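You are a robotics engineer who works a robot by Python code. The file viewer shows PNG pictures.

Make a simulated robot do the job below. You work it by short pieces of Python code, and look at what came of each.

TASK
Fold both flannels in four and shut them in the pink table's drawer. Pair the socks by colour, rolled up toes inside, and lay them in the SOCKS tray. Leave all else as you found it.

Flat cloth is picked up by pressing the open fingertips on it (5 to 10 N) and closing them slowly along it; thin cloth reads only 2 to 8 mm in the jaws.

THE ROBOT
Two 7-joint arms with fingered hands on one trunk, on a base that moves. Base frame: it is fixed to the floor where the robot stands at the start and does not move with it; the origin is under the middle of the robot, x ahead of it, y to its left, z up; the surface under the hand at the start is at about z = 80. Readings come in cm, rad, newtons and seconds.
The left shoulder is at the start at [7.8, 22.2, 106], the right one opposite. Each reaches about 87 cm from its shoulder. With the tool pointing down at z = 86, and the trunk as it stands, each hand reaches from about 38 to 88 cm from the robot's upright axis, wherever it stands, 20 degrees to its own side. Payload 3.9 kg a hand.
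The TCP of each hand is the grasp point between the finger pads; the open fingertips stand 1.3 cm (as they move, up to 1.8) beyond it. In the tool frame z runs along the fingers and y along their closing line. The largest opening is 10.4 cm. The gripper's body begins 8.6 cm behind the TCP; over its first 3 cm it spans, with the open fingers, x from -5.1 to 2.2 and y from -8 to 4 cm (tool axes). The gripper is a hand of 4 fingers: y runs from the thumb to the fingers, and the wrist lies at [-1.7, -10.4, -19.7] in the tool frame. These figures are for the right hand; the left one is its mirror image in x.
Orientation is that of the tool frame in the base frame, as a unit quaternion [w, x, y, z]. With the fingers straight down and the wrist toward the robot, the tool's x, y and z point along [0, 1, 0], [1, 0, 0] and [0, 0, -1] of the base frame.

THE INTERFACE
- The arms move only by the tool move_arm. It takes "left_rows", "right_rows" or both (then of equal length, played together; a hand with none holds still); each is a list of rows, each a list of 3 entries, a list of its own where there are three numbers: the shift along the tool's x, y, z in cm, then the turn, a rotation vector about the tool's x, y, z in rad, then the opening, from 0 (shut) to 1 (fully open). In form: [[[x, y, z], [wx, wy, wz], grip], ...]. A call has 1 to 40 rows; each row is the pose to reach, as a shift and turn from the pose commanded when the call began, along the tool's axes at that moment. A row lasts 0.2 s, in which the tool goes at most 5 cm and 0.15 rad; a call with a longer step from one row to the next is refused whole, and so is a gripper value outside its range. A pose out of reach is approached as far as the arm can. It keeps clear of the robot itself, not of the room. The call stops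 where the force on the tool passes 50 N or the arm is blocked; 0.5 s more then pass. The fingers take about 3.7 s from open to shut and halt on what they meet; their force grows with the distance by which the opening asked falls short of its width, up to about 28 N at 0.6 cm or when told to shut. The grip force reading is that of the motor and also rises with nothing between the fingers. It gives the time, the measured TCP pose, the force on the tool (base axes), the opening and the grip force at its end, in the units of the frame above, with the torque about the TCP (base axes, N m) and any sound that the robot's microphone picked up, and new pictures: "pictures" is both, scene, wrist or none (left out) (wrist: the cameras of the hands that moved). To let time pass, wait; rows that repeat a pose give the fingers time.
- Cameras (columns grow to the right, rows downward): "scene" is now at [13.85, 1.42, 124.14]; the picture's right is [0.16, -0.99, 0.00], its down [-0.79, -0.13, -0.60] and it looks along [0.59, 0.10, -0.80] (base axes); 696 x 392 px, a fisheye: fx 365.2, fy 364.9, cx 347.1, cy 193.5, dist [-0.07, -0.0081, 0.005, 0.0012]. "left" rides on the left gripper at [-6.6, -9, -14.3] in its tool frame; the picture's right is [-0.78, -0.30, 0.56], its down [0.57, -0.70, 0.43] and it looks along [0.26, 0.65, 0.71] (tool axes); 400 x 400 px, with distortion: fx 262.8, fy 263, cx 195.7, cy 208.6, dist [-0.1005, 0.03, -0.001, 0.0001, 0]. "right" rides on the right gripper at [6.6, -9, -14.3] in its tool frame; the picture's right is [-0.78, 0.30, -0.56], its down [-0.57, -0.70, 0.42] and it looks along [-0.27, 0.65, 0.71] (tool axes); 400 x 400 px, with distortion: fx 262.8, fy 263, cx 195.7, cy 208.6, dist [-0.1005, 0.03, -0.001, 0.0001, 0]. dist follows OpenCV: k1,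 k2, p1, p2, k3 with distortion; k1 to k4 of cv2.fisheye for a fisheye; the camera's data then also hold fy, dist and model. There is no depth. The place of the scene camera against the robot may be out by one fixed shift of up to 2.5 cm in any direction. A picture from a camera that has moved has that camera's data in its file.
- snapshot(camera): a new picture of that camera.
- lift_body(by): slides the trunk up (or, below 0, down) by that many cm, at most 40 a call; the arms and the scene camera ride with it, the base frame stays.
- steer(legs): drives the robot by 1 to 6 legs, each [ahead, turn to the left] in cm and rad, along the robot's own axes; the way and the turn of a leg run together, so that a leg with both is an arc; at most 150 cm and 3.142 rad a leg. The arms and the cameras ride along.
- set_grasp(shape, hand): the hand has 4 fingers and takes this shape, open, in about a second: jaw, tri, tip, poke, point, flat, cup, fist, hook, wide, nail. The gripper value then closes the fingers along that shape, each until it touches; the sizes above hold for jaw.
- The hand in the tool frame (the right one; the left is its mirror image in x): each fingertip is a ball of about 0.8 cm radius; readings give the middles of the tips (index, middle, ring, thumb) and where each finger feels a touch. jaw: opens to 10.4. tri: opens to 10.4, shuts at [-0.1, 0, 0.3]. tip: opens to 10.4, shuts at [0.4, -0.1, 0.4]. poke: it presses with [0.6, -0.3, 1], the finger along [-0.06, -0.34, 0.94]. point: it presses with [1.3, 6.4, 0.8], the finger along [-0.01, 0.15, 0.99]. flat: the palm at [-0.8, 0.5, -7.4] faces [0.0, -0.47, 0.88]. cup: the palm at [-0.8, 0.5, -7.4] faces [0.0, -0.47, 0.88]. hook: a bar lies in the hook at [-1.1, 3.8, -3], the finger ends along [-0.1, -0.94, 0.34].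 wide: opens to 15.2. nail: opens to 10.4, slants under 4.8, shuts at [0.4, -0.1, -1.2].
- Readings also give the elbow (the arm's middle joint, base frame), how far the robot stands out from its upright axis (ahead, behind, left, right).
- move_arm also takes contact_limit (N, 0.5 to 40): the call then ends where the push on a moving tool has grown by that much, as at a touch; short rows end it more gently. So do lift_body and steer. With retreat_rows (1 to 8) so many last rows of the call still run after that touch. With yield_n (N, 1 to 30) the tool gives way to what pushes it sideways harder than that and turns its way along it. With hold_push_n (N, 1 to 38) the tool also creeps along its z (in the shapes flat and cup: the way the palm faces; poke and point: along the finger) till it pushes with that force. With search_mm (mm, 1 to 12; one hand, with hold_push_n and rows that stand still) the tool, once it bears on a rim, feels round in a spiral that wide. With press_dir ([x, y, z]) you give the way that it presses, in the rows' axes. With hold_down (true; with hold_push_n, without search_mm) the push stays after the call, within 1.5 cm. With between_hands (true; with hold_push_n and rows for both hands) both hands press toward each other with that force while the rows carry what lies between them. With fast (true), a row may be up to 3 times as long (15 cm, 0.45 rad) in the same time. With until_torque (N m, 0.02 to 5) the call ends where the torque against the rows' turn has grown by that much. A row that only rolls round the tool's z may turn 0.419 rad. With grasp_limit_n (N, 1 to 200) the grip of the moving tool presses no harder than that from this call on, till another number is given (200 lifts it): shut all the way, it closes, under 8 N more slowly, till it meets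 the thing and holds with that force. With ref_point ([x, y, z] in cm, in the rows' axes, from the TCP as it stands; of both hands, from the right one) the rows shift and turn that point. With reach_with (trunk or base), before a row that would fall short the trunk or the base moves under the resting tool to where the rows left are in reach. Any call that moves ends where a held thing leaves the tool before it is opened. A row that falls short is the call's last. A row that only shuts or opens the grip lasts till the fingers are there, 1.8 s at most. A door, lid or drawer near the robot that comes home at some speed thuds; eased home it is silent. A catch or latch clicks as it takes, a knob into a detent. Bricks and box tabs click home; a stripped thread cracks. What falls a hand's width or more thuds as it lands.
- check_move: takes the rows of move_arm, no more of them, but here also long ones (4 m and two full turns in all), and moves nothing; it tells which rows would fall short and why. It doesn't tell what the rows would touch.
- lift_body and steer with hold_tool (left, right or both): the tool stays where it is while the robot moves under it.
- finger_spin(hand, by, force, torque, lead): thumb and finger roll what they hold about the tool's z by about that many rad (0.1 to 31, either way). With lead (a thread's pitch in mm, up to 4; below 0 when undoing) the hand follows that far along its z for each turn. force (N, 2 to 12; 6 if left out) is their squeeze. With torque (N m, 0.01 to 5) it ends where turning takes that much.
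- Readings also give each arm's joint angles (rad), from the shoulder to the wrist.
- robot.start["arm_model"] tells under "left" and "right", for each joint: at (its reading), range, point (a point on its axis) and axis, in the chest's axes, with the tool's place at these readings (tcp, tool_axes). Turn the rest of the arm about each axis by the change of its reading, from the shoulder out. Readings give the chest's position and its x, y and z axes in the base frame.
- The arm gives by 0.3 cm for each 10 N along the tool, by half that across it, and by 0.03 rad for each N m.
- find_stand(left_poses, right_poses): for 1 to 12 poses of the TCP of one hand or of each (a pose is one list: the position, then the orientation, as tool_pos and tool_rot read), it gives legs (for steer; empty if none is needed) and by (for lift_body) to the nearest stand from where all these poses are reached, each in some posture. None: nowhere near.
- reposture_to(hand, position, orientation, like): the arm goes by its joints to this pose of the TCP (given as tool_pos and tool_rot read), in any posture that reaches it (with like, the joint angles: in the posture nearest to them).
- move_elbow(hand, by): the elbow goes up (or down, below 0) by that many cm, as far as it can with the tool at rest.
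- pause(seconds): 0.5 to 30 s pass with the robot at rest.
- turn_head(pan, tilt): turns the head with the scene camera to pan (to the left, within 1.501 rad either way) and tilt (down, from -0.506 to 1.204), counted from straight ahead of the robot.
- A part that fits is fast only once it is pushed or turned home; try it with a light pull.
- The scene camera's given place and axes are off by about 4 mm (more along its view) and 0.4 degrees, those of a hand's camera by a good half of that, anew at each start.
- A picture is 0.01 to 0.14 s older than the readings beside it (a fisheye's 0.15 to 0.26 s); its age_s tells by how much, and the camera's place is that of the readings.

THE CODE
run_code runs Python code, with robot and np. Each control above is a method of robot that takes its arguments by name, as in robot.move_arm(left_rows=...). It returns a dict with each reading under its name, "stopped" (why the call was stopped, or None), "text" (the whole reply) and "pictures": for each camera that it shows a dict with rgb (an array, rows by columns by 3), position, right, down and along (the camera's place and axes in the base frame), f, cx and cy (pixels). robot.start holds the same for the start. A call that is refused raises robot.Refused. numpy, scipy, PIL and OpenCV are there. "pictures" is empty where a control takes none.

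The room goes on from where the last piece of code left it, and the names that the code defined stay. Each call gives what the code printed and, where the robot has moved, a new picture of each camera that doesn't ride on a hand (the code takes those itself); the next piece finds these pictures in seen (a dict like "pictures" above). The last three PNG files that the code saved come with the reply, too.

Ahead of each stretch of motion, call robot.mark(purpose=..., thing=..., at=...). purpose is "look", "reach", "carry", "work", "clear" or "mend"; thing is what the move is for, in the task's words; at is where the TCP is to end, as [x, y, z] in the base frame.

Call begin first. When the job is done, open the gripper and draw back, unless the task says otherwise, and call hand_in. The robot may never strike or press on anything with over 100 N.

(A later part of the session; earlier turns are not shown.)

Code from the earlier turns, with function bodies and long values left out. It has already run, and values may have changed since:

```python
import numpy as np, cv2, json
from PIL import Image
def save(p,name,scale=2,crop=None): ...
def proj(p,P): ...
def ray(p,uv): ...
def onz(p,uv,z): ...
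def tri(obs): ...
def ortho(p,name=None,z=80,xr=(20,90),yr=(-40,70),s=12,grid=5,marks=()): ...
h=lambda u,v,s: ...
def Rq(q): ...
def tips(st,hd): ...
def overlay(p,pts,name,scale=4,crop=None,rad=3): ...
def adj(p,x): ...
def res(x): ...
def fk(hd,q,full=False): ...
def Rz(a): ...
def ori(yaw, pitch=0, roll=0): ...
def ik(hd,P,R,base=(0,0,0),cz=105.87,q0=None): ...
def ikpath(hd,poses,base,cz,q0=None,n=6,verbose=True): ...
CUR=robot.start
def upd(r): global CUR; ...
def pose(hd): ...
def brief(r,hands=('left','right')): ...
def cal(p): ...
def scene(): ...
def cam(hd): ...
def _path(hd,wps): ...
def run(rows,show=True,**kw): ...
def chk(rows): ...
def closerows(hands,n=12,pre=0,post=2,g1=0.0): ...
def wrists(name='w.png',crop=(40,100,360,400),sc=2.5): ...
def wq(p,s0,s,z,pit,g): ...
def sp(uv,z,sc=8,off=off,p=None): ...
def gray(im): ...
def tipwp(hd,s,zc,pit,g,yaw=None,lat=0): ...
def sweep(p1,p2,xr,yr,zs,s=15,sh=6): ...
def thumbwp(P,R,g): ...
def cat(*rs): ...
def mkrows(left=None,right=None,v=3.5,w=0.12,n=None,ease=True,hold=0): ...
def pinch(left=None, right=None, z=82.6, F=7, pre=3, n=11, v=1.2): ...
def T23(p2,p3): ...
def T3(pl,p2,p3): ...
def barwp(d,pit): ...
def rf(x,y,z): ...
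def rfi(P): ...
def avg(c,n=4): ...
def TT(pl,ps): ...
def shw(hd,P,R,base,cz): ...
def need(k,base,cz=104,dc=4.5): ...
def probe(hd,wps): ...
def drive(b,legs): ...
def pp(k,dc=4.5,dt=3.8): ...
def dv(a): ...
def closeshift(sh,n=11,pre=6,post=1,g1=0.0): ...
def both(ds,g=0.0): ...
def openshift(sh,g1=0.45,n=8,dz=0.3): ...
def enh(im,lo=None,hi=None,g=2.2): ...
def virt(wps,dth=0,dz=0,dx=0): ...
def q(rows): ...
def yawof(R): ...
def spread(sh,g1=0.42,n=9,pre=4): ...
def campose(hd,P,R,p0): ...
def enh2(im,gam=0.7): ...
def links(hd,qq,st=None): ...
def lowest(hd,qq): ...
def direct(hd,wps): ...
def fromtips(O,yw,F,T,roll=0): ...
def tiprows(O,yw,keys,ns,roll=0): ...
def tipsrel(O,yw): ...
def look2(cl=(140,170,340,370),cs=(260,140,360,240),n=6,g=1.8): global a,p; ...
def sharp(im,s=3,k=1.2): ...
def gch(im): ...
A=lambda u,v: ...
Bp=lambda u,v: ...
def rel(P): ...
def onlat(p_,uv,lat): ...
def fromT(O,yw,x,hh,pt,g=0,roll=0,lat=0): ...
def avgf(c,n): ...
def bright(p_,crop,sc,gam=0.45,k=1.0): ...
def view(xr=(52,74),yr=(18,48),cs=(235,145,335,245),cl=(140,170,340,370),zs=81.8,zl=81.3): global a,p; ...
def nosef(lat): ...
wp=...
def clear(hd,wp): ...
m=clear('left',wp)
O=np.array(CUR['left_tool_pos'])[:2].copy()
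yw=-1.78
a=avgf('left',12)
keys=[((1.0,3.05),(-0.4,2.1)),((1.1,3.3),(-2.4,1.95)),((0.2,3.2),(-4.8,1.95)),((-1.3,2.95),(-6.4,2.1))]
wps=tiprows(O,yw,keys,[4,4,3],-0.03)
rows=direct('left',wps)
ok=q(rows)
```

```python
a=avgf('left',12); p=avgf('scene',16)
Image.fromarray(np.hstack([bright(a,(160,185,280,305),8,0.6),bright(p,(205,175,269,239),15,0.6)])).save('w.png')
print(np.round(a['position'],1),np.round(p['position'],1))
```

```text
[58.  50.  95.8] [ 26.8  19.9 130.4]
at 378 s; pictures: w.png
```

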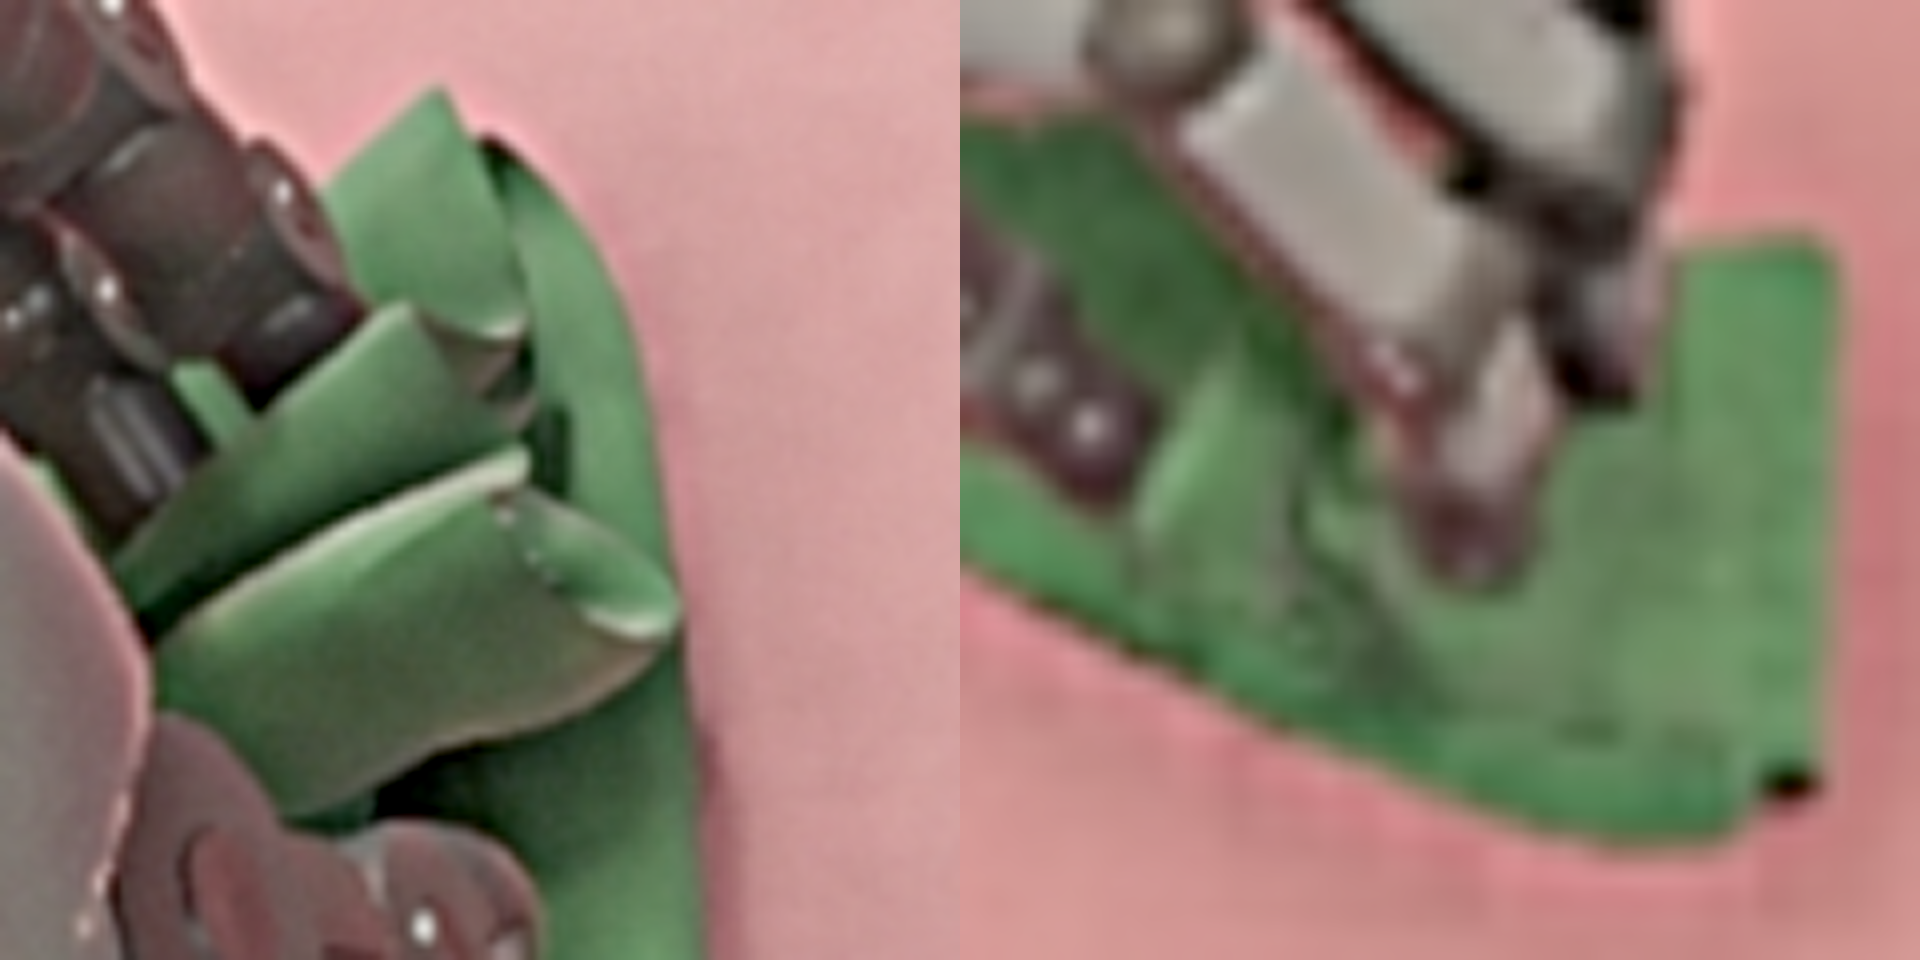

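```python
from PIL import ImageDraw
def epi(pts,cs,sc=15,zs=(81,82,83,84,85,86),name='o.png'):
    im=Image.fromarray(bright(p,cs,sc,0.6)); d=ImageDraw.Draw(im)
    cols=['red','yellow','cyan','magenta','white','orange']
    for (nm,uv),c in zip(pts.items(),cols):
        for z in zs:
            X=onz(a,np.array(uv,float),z); u=(proj(p,X)-cs[:2]+0.5)*sc
            d.ellipse([u[0]-3,u[1]-3,u[0]+3,u[1]+3],outline=c); d.text((u[0]+4,u[1]-4),str(z),fill=c)
        print(nm,c,[np.round(onz(a,np.array(uv,float),z)[:2],1).tolist() for z in zs])
    im.save(name)
epi({'r1':(211.3,223.1),'r2':(225,241.3),'lip':(245,261.3),'rear':(214.5,196),'r1far':(175,256),'r2far':(180,266)},(205,175,269,239))
for pt in (0,-0.3,-0.5,-0.7,-0.9):
    clear('left',[((61.3,35.5,84),ori(-1.8,pt,-0.05),0)])
```

```text
r1 red [[59.6, 33.3], [59.5, 34.5], [59.4, 35.6], [59.3, 36.7], [59.2, 37.8], [59.1, 38.9]]
r2 yellow [[59.6, 36.0], [59.5, 36.9], [59.4, 37.8], [59.3, 38.8], [59.2, 39.7], [59.1, 40.7]]
lip cyan [[59.4, 38.6], [59.3, 39.4], [59.2, 40.2], [59.1, 40.9], [59.0, 41.7], [58.9, 42.5]]
rear magenta [[57.9, 30.9], [57.9, 32.2], [57.9, 33.5], [57.9, 34.7], [57.9, 36.0], [57.9, 37.3]]
r1far white [[63.9, 33.4], [63.5, 34.5], [63.1, 35.6], [62.7, 36.7], [62.3, 37.8], [61.9, 39.0]]
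r2far orange [[63.8, 34.7], [63.5, 35.7], [63.1, 36.7], [62.7, 37.8], [62.3, 38.8], [61.9, 39.8]]
[61.3 35.5 84. ] [ 0.52  1.42 -0.8   1.72 -1.04  1.14  1.76] 0.0 0.0 margin 0.79 low 14.9 elbow z 109.8
[61.3 35.5 84. ] [ 0.73  1.38 -0.91  1.78 -1.36  1.23  2.07] 0.0 0.0 margin 0.73 low 19.4 elbow z 110.9
[61.3 35.5 84. ] [ 0.85  1.31 -0.99  1.81 -1.55  1.36  2.25] 0.0 0.0 margin 0.65 low 21.4 elbow z 110.9
[61.3 35.5 84. ] [ 0.96  1.22 -1.07  1.8  -1.71  1.5   2.39] 0.0 0.0 margin 0.5 low 21.9 elbow z 110.7
[61.3 35.5 84. ] [ 1.05  1.11 -1.15  1.78 -1.85  1.65  2.49] 0.0 0.0 margin 0.35 low 20.2 elbow z 110.3
at 378 s; pictures: o.png
```

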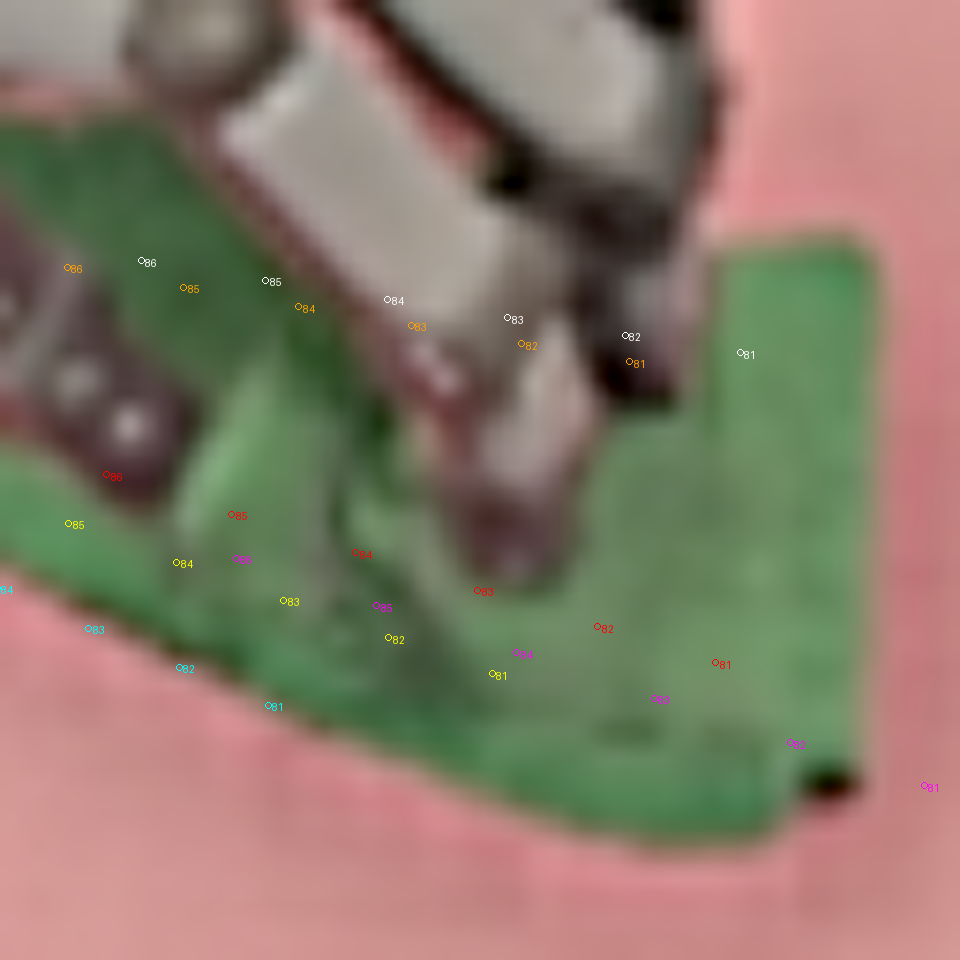

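```python
keys=[((-1.34,2.93),(-6.46,2.08)),((-1.4,3.2),(-7.0,1.55)),((-1.6,3.45),(-5.6,1.5)),((-1.4,3.2),(-3.95,1.5))]
wps=tiprows(O,yw,keys,[3,4,5],-0.03)
for w in wps: print(np.round(w[0],2),round(float(np.arccos(-w[1][2,2])),2),w[2])
m=clear('left',wps[-1:])
rows=direct('left',wps); ok=q(rows); print(ok)
if ok=='OK' and m>1.8:
    robot.mark(purpose='mend',thing='green socks',at=[round(float(x),1) for x in wps[-1][0]])
    run(rows); view(cs=(200,150,300,250)); print(tipsrel(O,yw))
```

```text
[61.71 37.78 83.03] 0.21 0.36
[61.73 37.89 82.99] 0.25 0.381
[61.76 38.   82.94] 0.29 0.403
[61.73 37.87 82.96] 0.32 0.368
[61.7  37.73 82.98] 0.36 0.334
[61.67 37.6  83.  ] 0.4 0.301
[61.64 37.47 83.02] 0.45 0.269
[61.61 37.3  82.99] 0.47 0.242
[61.57 37.12 82.96] 0.5 0.215
[61.53 36.95 82.93] 0.52 0.189
[61.5  36.78 82.9 ] 0.55 0.162
[61.46 36.61 82.87] 0.59 0.136
[61.5 36.6 82.9] [ 0.21  1.25 -0.64  1.47 -0.54  1.28  1.22] 0.0 0.0 margin 0.73 low 3.0 elbow z 103.3
OK
t 380.6 stopped: None base [12.06, 22.69, -0.242] chest z 113.11
  left [61.39, 36.62, 82.9] yaw -1.80 z [-0.14 -0.53 -0.83] F [-0.5, 0.4, 0.3] gap 1.86 gf 9.4 q [0.194, 1.265, -0.634, 1.494, -0.532, 1.269, 1.222]
   left joints allow a turn about the tool's z of [4.363, -3.84]
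[[-1.55, -0.9, 3.25], [-1.42, 1.09, 3.24], [-1.77, 2.97, 3.37], [-3.71, -0.13, 2.01]]
at 381 s; pictures: scene, w.png, o.png
```

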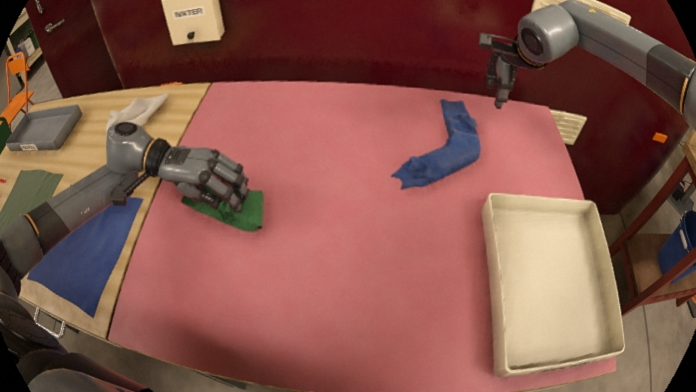

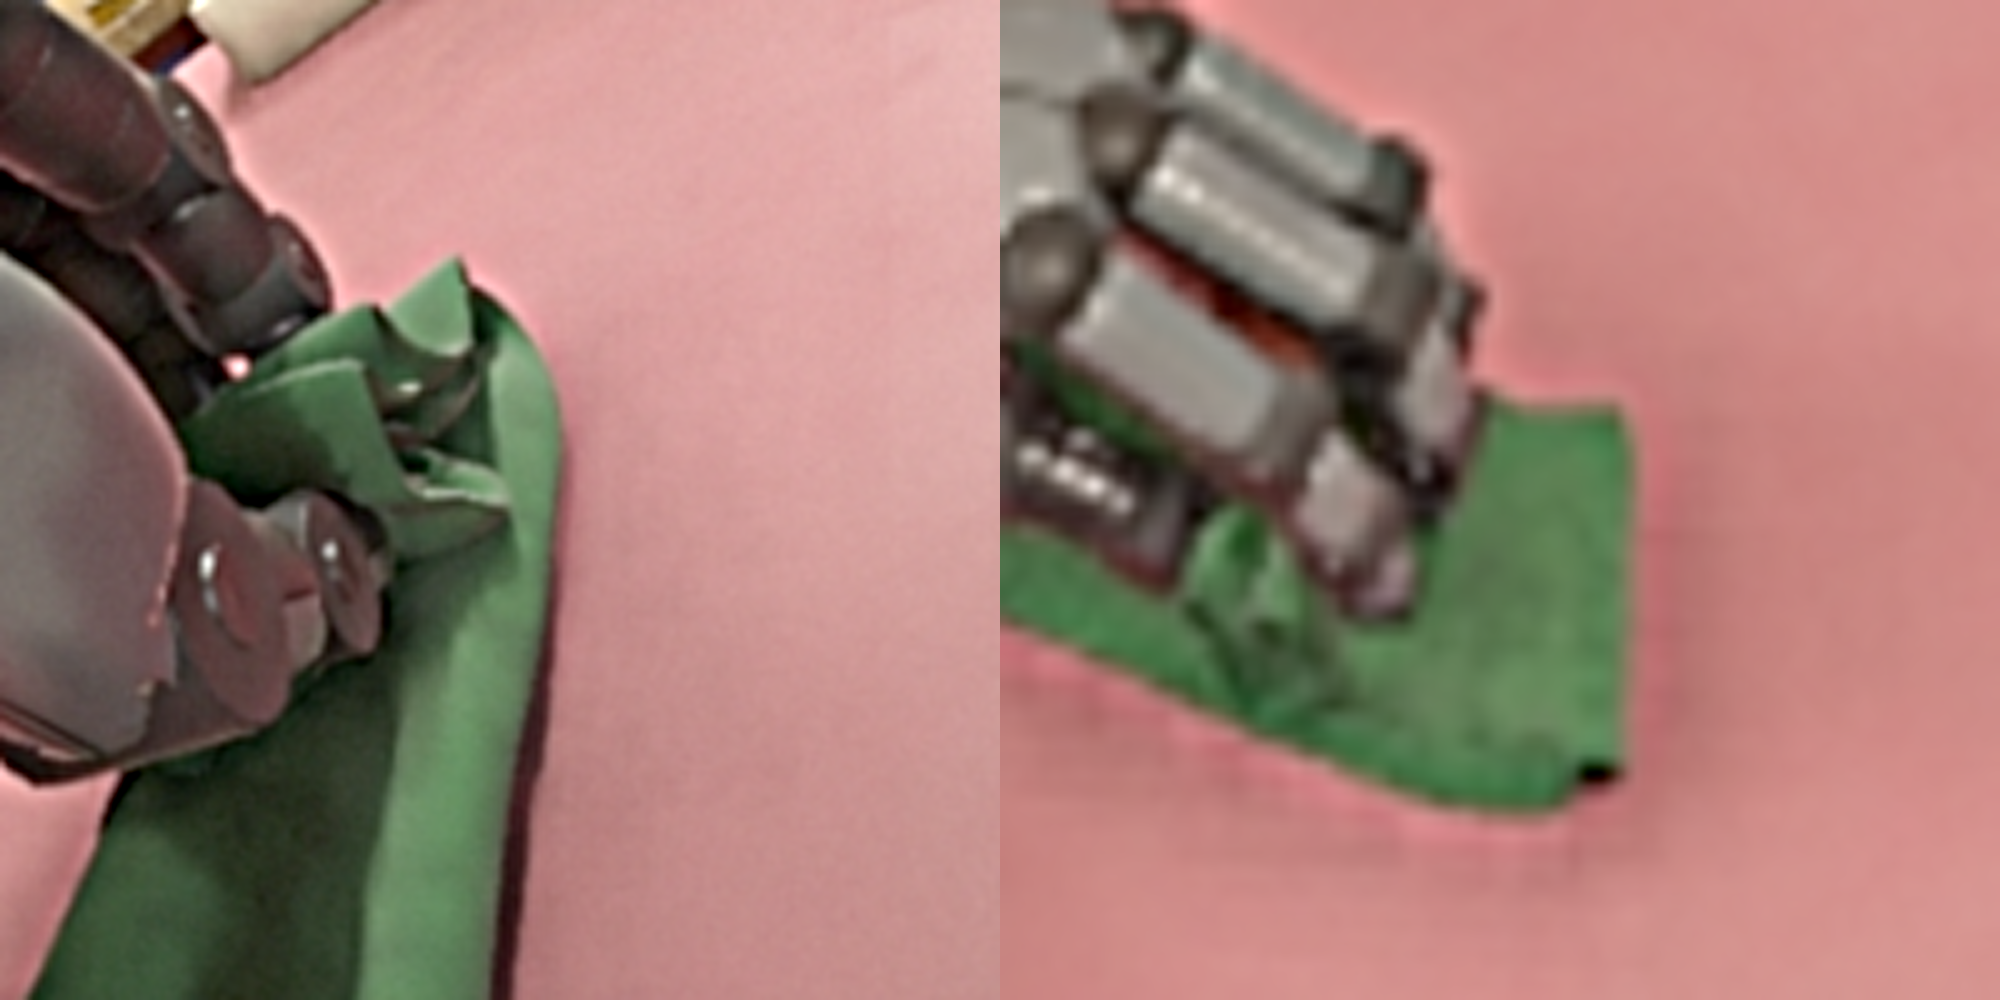

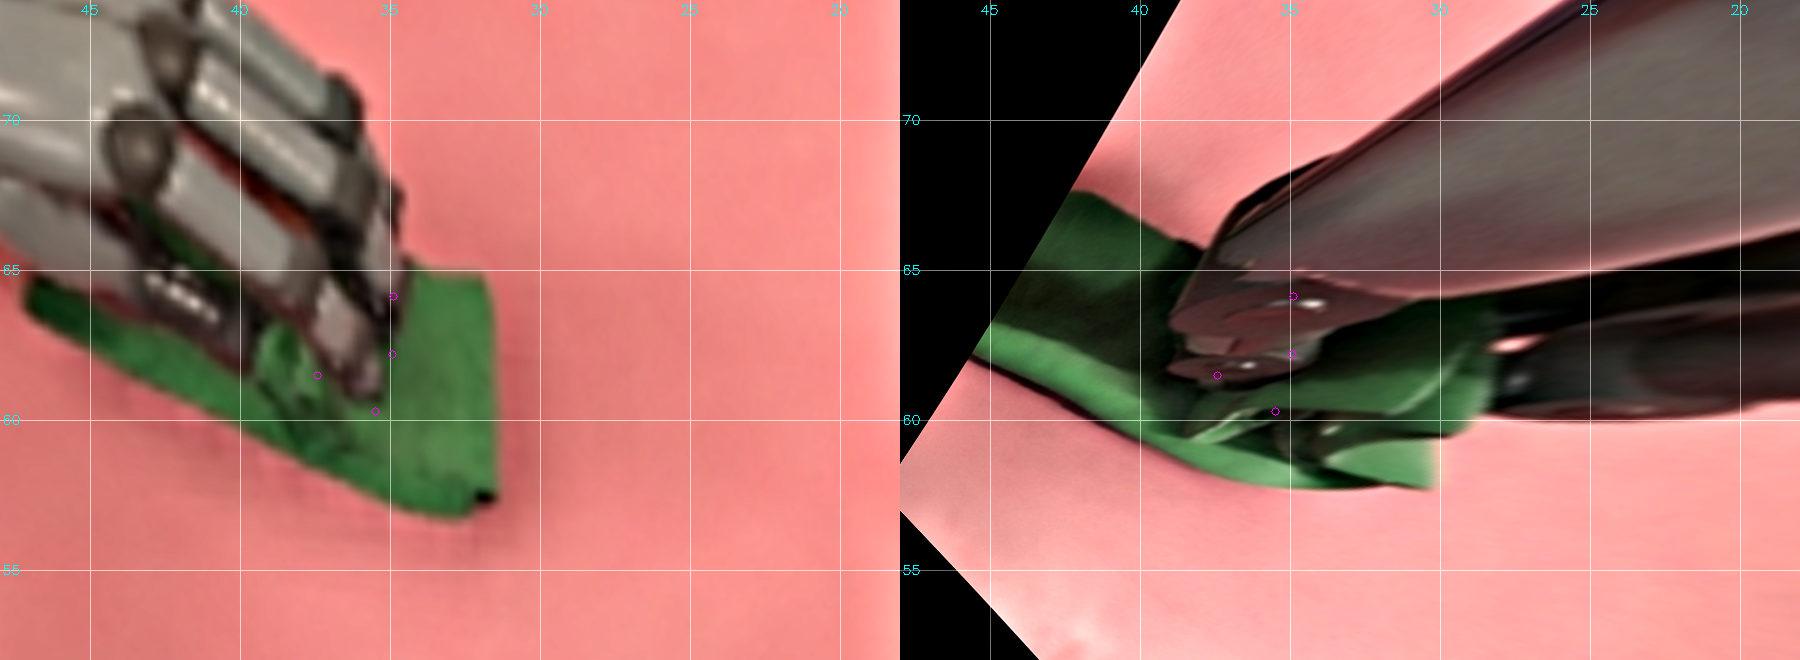

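```python
print(CUR['text'][:520])
a=avgf('left',16); p=avgf('scene',16)
Image.fromarray(np.hstack([bright(a,(150,210,280,340),7,0.42),bright(p,(205,178,265,238),15,0.6)[:900].repeat(1,0)[:,:] if False else cv2.resize(bright(p,(205,178,265,238),15,0.6),(910,910))])).save('w.png')
```

```text
t: 380.6
left_tool_pos: [61.39, 36.62, 82.9]
left_tool_rot: [0.284, 0.952, -0.104, -0.044]
left_contact_force: [-0.5, 0.4, 0.3]
left_ft_torque: [0.01, -0.04, 0.09]
left_finger_gap: 1.86
left_grasp_force: 9.4
left_shape: jaw
left_fingertips: [[-0.83, 1.41, 0.3], [1.16, 1.52, 0.32], [3.03, 1.3, -0.04], [-0.07, -1.07, 0.12]]
left_joint angles: [0.194, 1.265, -0.634, 1.494, -0.532, 1.269, 1.222]
left_elbow: [36.81, 67.29, 103.49]
right_tool_pos: [76.99, -11.95, 91.99]
right_tool_rot: [0.002, 0.79, 0.613, -0.001]
right_
at 381 s; pictures: w.png
```

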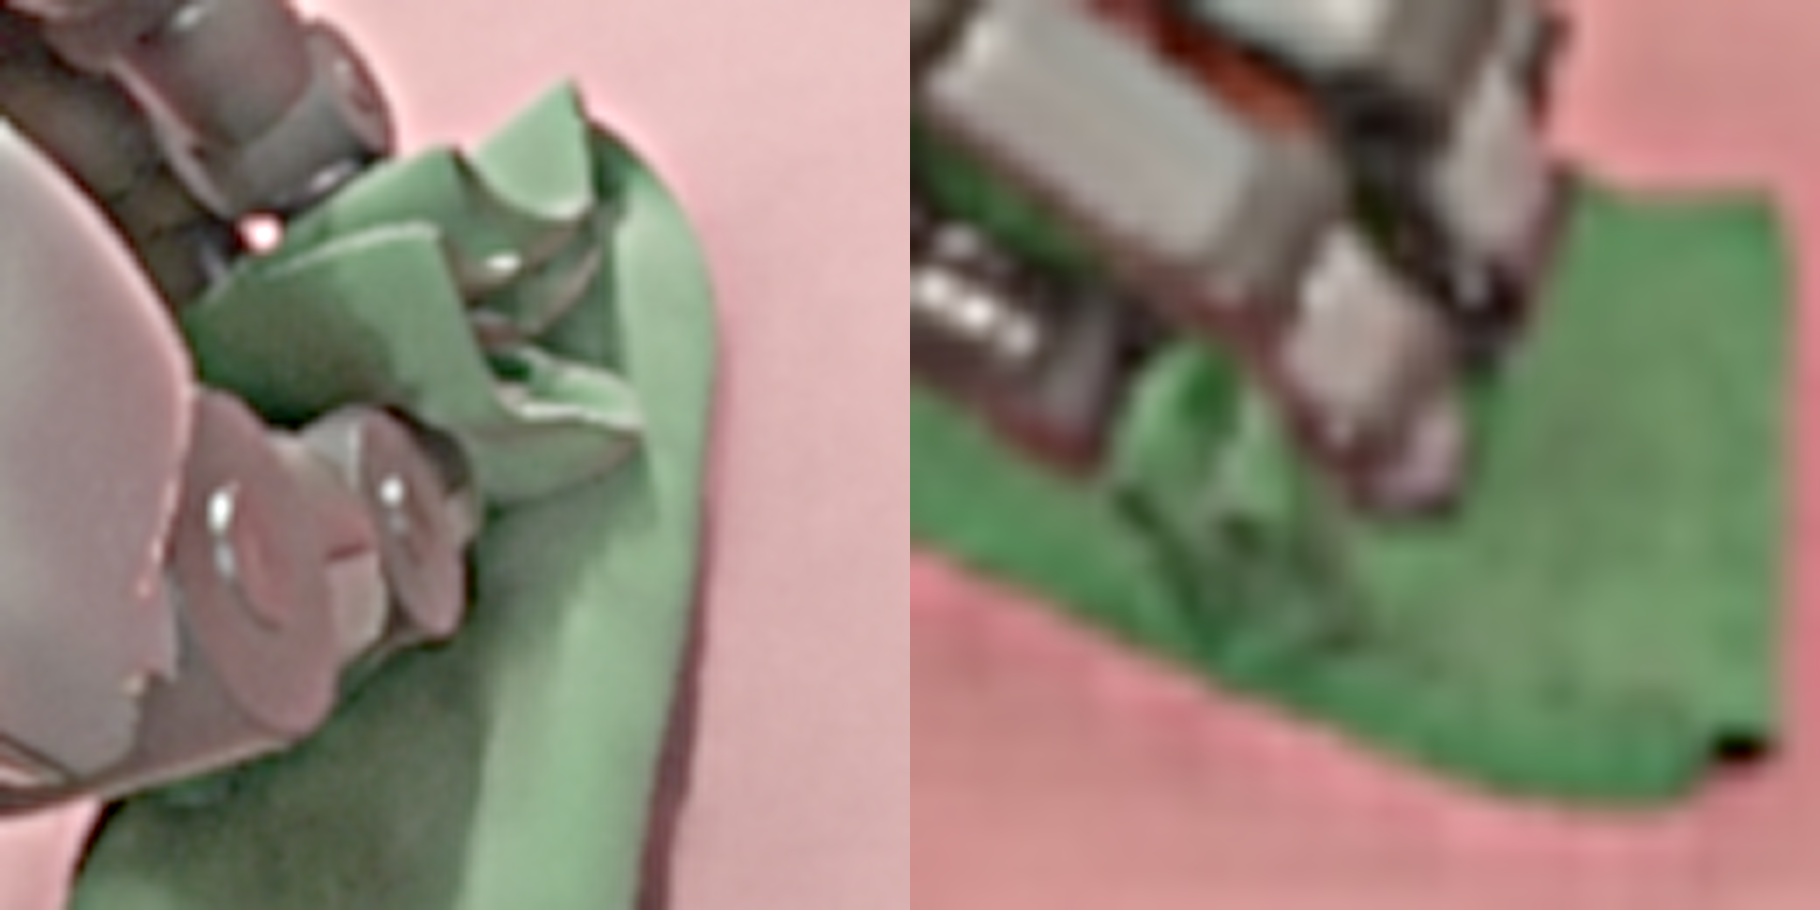

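```python
def wpx(x,y,c=(150,210),s=7): return (x/s+c[0]-0.43,y/s+c[1]-0.43)
epi({'r1':wpx(455,150),'r2':wpx(435,230),'knee':wpx(500,400),'lip':wpx(640,430),'valley':wpx(585,210)},(205,178,265,238),sc=16)
print(tips(CUR,'left').round(2))
```

```text
r1 red [[59.5, 29.0], [59.4, 31.7], [59.3, 34.4], [59.1, 37.0], [59.0, 39.7], [58.9, 42.4]]
r2 yellow [[60.3, 30.9], [60.1, 33.3], [59.9, 35.8], [59.7, 38.3], [59.5, 40.7], [59.3, 43.2]]
knee cyan [[60.5, 35.7], [60.3, 37.6], [60.0, 39.6], [59.8, 41.5], [59.6, 43.4], [59.4, 45.3]]
lip magenta [[59.4, 37.9], [59.3, 39.6], [59.2, 41.3], [59.1, 42.9], [59.0, 44.6], [58.9, 46.3]]
valley white [[58.6, 33.2], [58.6, 35.4], [58.5, 37.6], [58.5, 39.9], [58.5, 42.1], [58.5, 44.3]]
[[60.29 35.49 83.45]
 [62.21 34.95 83.44]
 [64.12 34.9  83.57]
 [61.49 37.45 82.21]]
at 381 s; pictures: o.png
```

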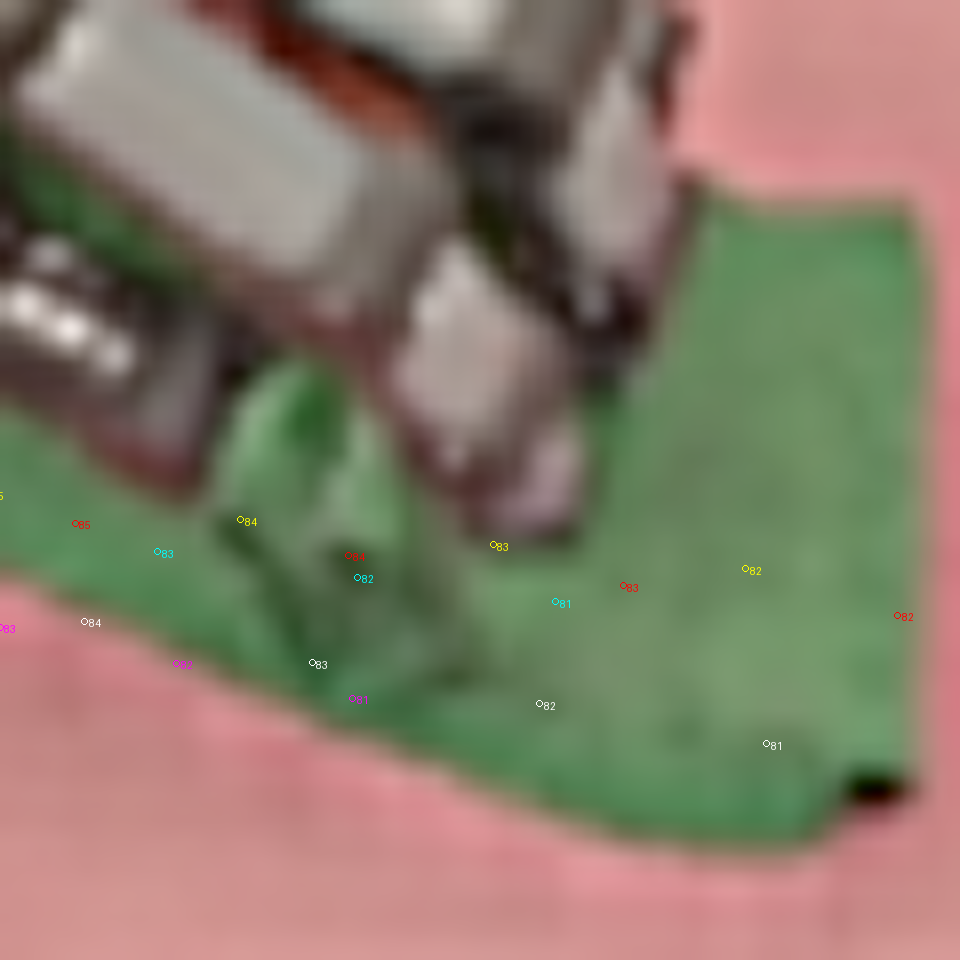

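```python
wp=[((61.35,35.4,84.3),ori(-1.8,0.55,-0.03),0.0),((61.2,32.0,84.5),ori(-1.8,0.55,-0.03),0.0),((61.05,29.9,83.7),ori(-1.8,0.62,-0.03),0.0),((61.05,30.2,82.9),ori(-1.8,0.6,-0.03),0.0),((61.2,31.0,82.7),ori(-1.8,0.58,-0.03),0.0)]
m=clear('left',wp)
rows=mkrows(left=wp,v=1.0,w=0.08); ok=q(rows); print(len(rows['left_rows']),ok,m)
if ok=='OK' and m>1.8:
    robot.mark(purpose='mend',thing='green socks',at=[61.2,31.0,82.7])
    run(rows); view(cs=(215,150,315,250))
```

```text
[61.4 35.4 84.3] [ 0.24  1.28 -0.65  1.53 -0.56  1.25  1.28] 0.0 0.0 margin 0.75 low 5.2 elbow z 104.2
[61.2 32.  84.5] [ 0.29  1.24 -0.67  1.57 -0.6   1.19  1.34] 0.0 0.0 margin 0.82 low 5.3 elbow z 103.4
[61.  29.9 83.7] [ 0.29  1.17 -0.69  1.54 -0.58  1.18  1.31] 0.0 0.0 margin 0.82 low 3.1 elbow z 101.5
[61.  30.2 82.9] [ 0.29  1.17 -0.7   1.53 -0.6   1.18  1.3 ] 0.0 0.0 margin 0.83 low 2.7 elbow z 101.5
[61.2 31.  82.7] [ 0.29  1.18 -0.7   1.52 -0.6   1.19  1.3 ] 0.0 0.0 margin 0.82 low 3.0 elbow z 101.9
14 OK 2.7
t 383.8 stopped: None base [12.06, 22.69, -0.242] chest z 113.11
  left [61.17, 30.99, 82.64] yaw -1.82 z [-0.15 -0.53 -0.83] F [-0.6, 0.2, 0.8] gap 0.87 gf 9.5 q [0.283, 1.183, -0.698, 1.531, -0.597, 1.183, 1.293]
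   left joints allow a turn about the tool's z of [4.538, -1.396]
at 384 s; pictures: scene, w.png, o.png
```

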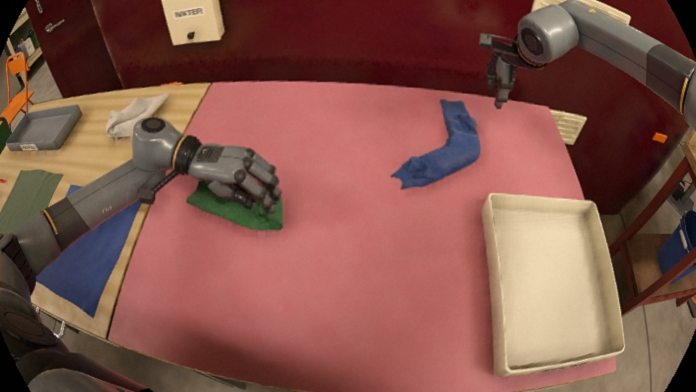

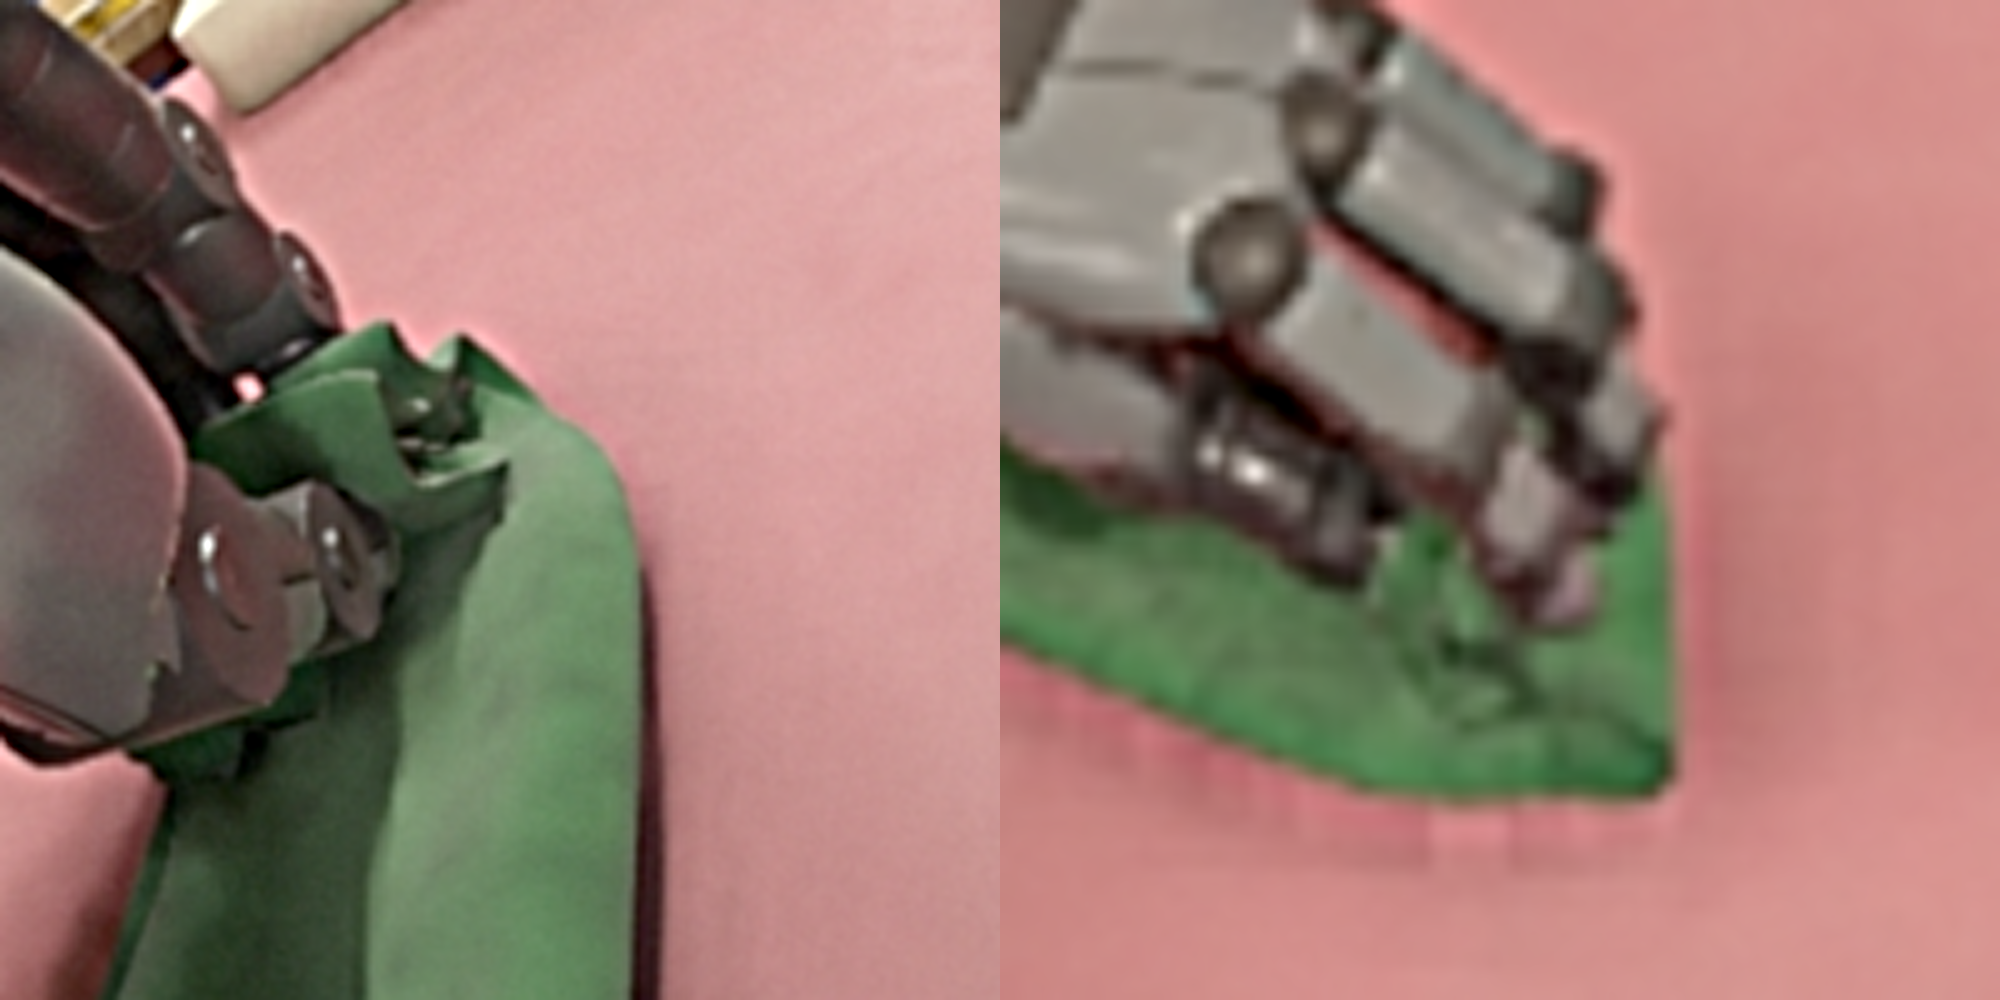

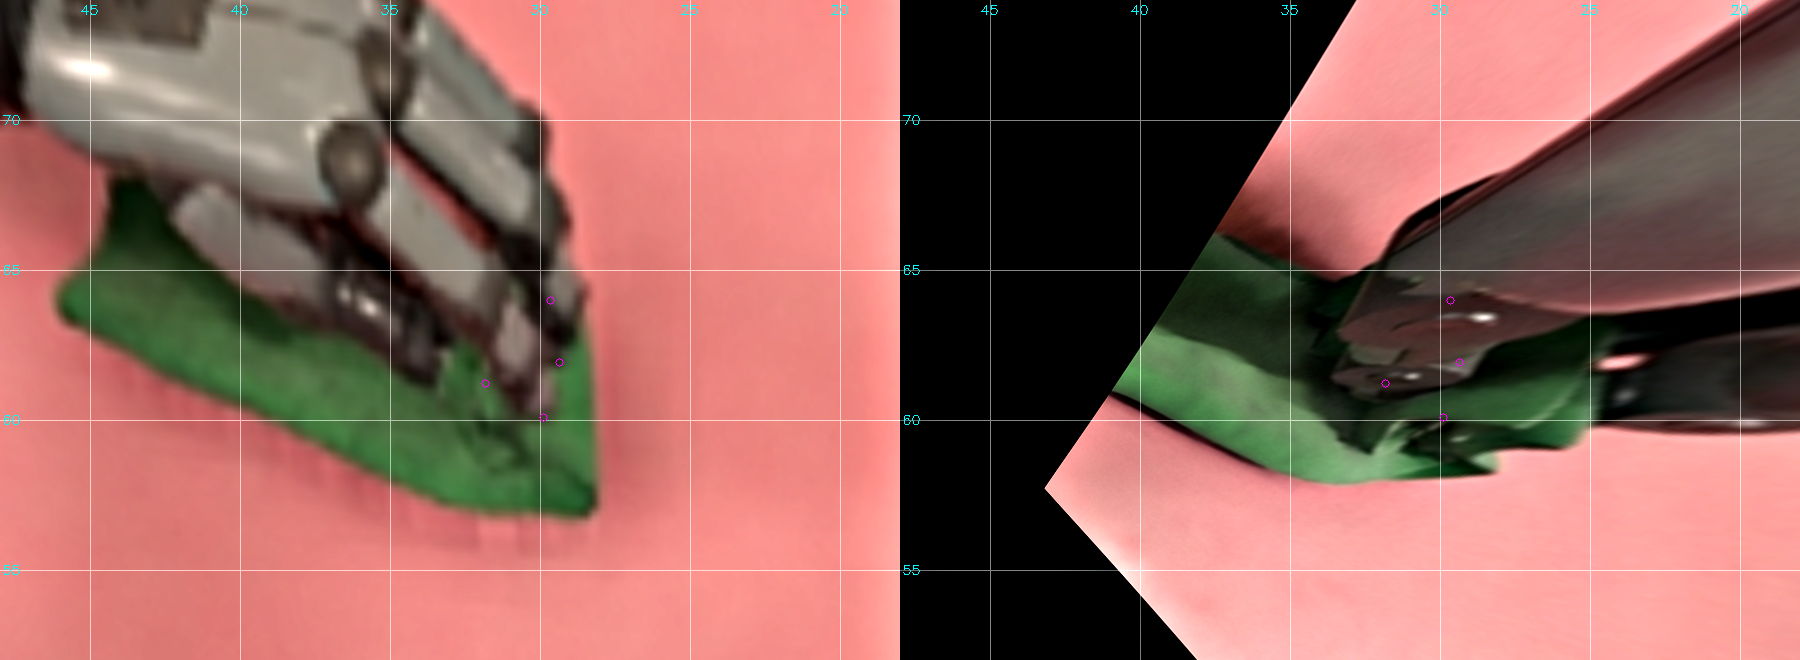

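```python
O=np.array([61.17,30.99]); yw=-1.82
t0=tipsrel(O,yw); print(t0)
keys=[((1.05,2.65),(-0.45,1.65)),((1.3,3.0),(-2.0,1.75)),((0.9,3.1),(-4.2,1.75)),((0.5,3.0),(-5.6,1.7))]
wps=tiprows(O,yw,keys,[3,4,3],-0.03)
rows=direct('left',wps); ok=q(rows); print(ok)
if ok=='OK':
    robot.mark(purpose='work',thing='green socks',at=[round(float(x),1) for x in wps[-1][0]])
    run(rows); view(cs=(215,150,315,250)); print(tipsrel(O,yw))
```

```text
[[1.31, -0.78, 2.76], [1.4, 1.14, 2.87], [0.58, 3.07, 2.67], [-0.83, -0.15, 1.68]]
OK
t 386.3 stopped: None base [12.06, 22.69, -0.242] chest z 113.11
  left [61.83, 33.62, 82.98] yaw -1.83 z [-0.08 -0.19 -0.98] F [-0.5, 0.0, 0.0] gap 4.44 gf 0.0 q [0.45, 1.351, -0.794, 1.642, -0.859, 1.112, 1.552]
   left joints allow a turn about the tool's z of [4.887, -0.873]
[[0.45, -1.07, 3.01], [0.38, 1.08, 2.96], [0.4, 3.22, 3.34], [-5.73, 0.01, 1.87]]
at 386 s; pictures: scene, w.png, o.png
```

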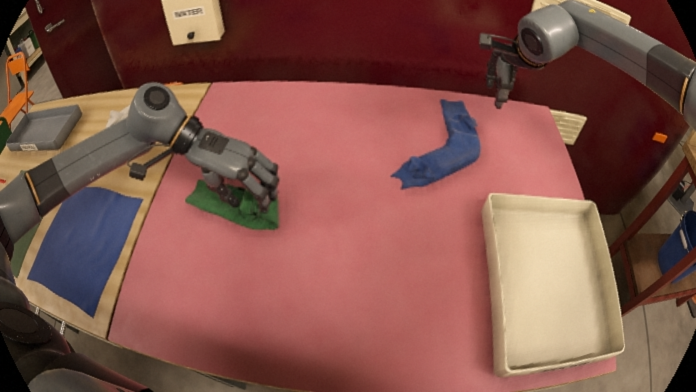

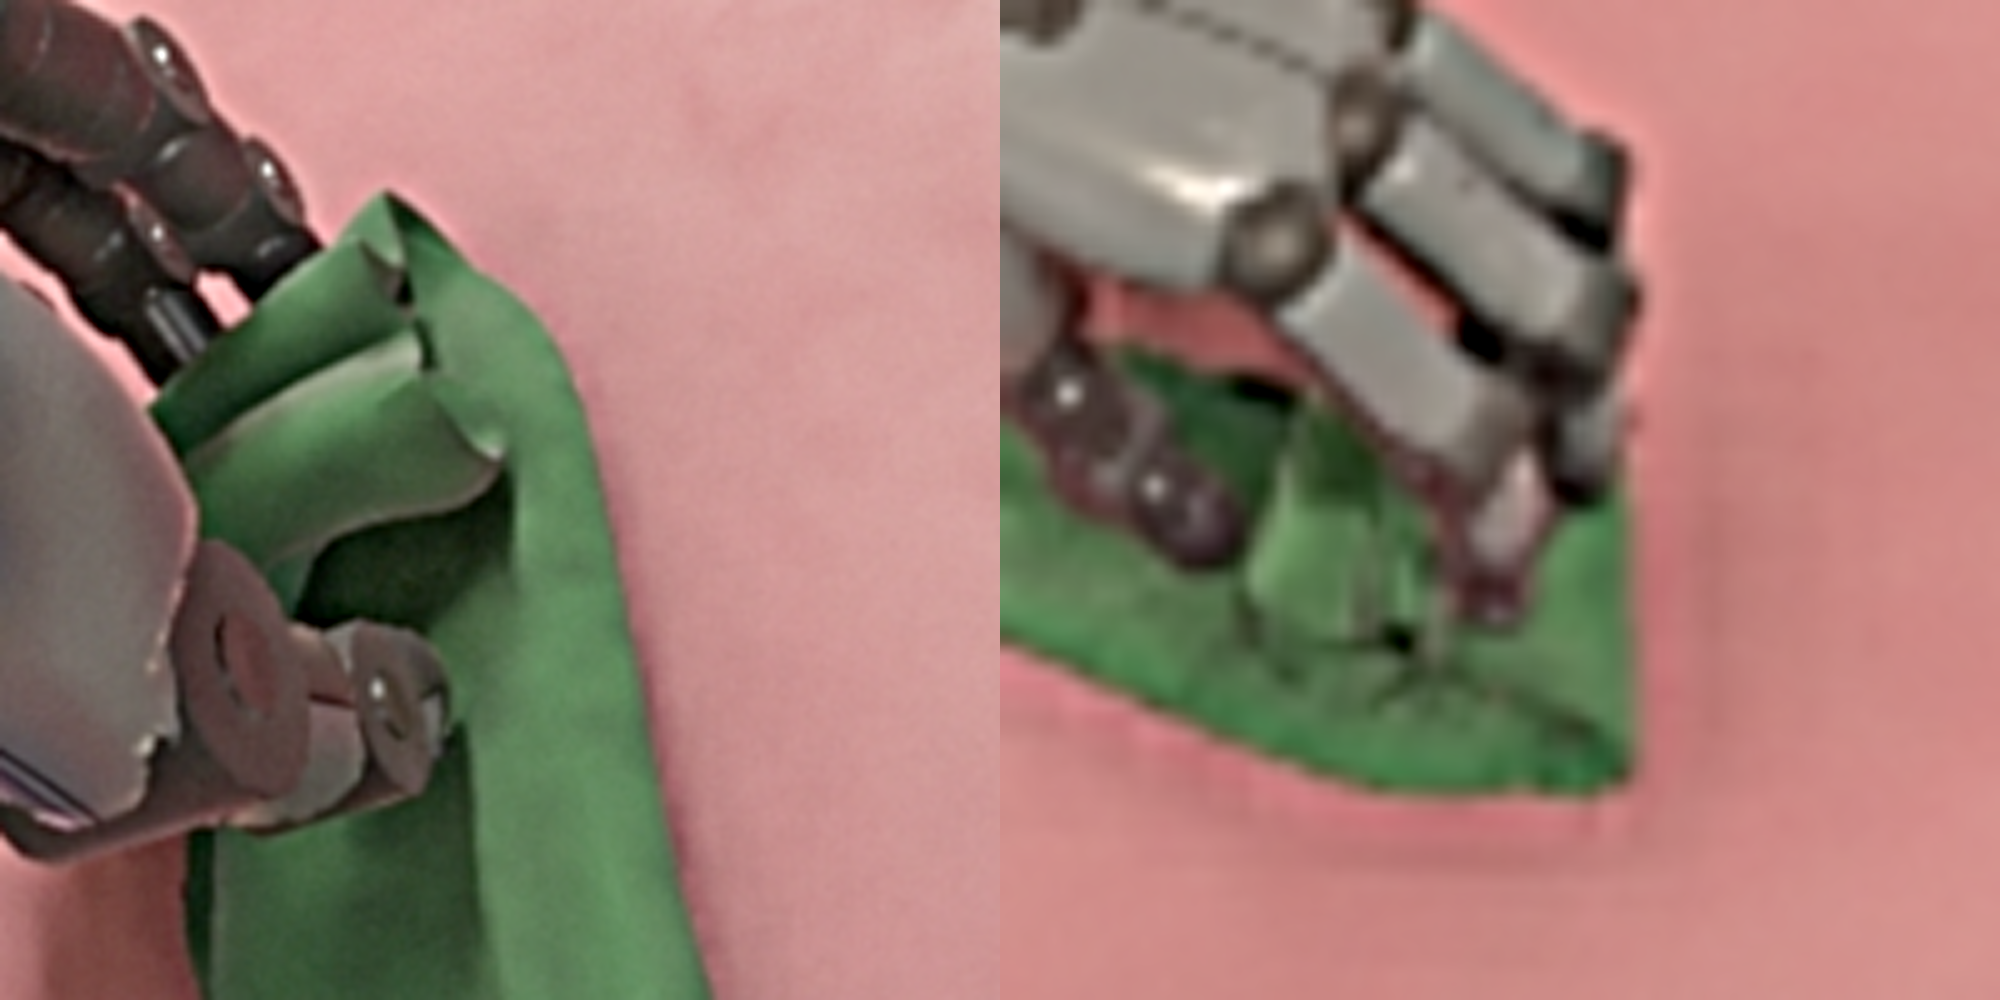

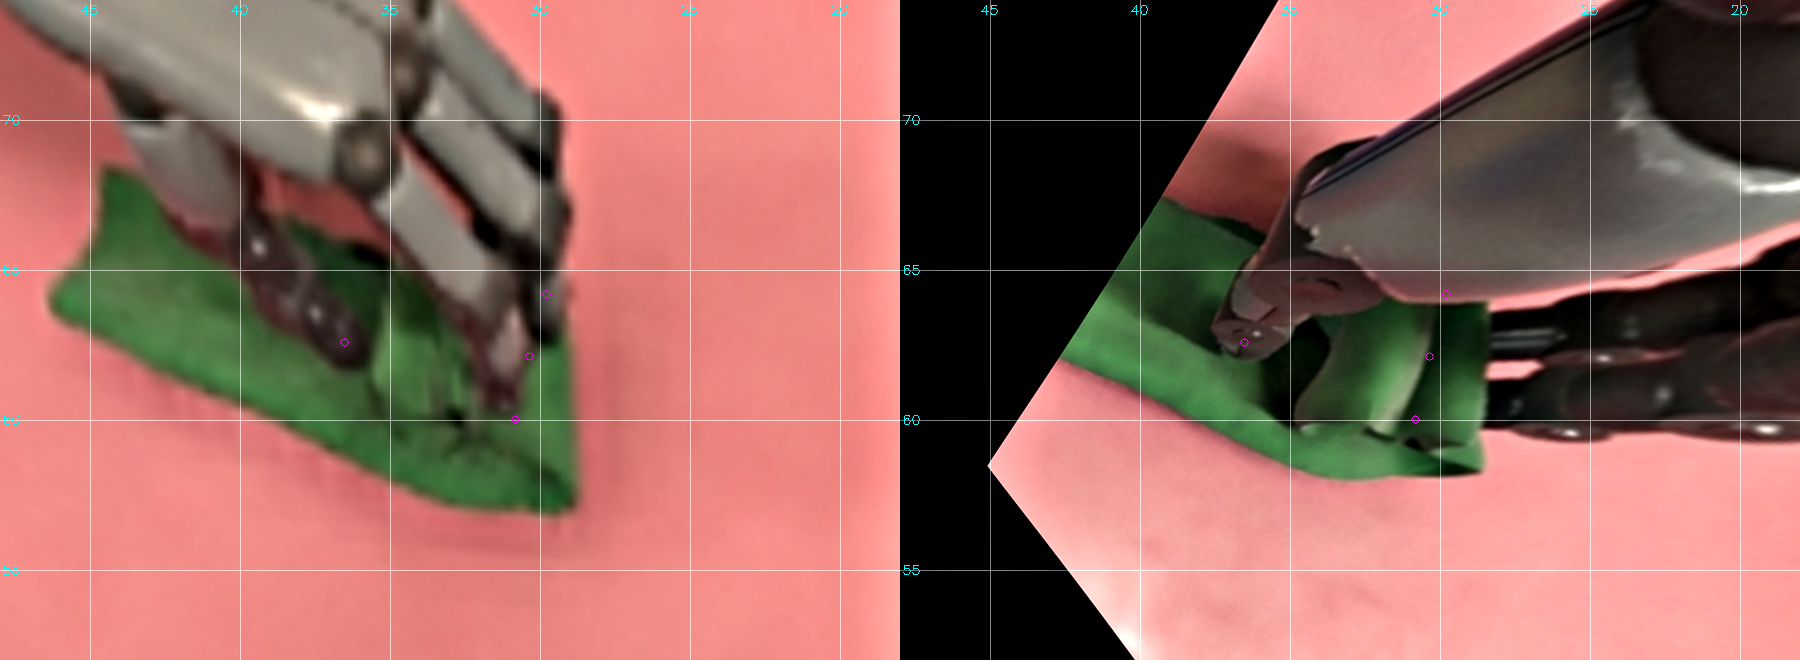

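```python
a=avgf('left',24); p=avgf('scene',24)
Image.fromarray(np.hstack([bright(a,(165,200,265,300),10,0.45,1.3),bright(p,(232,188,282,238),20,0.6,1.5)])).save('w.png')
```

```text
at 386 s; pictures: w.png
```

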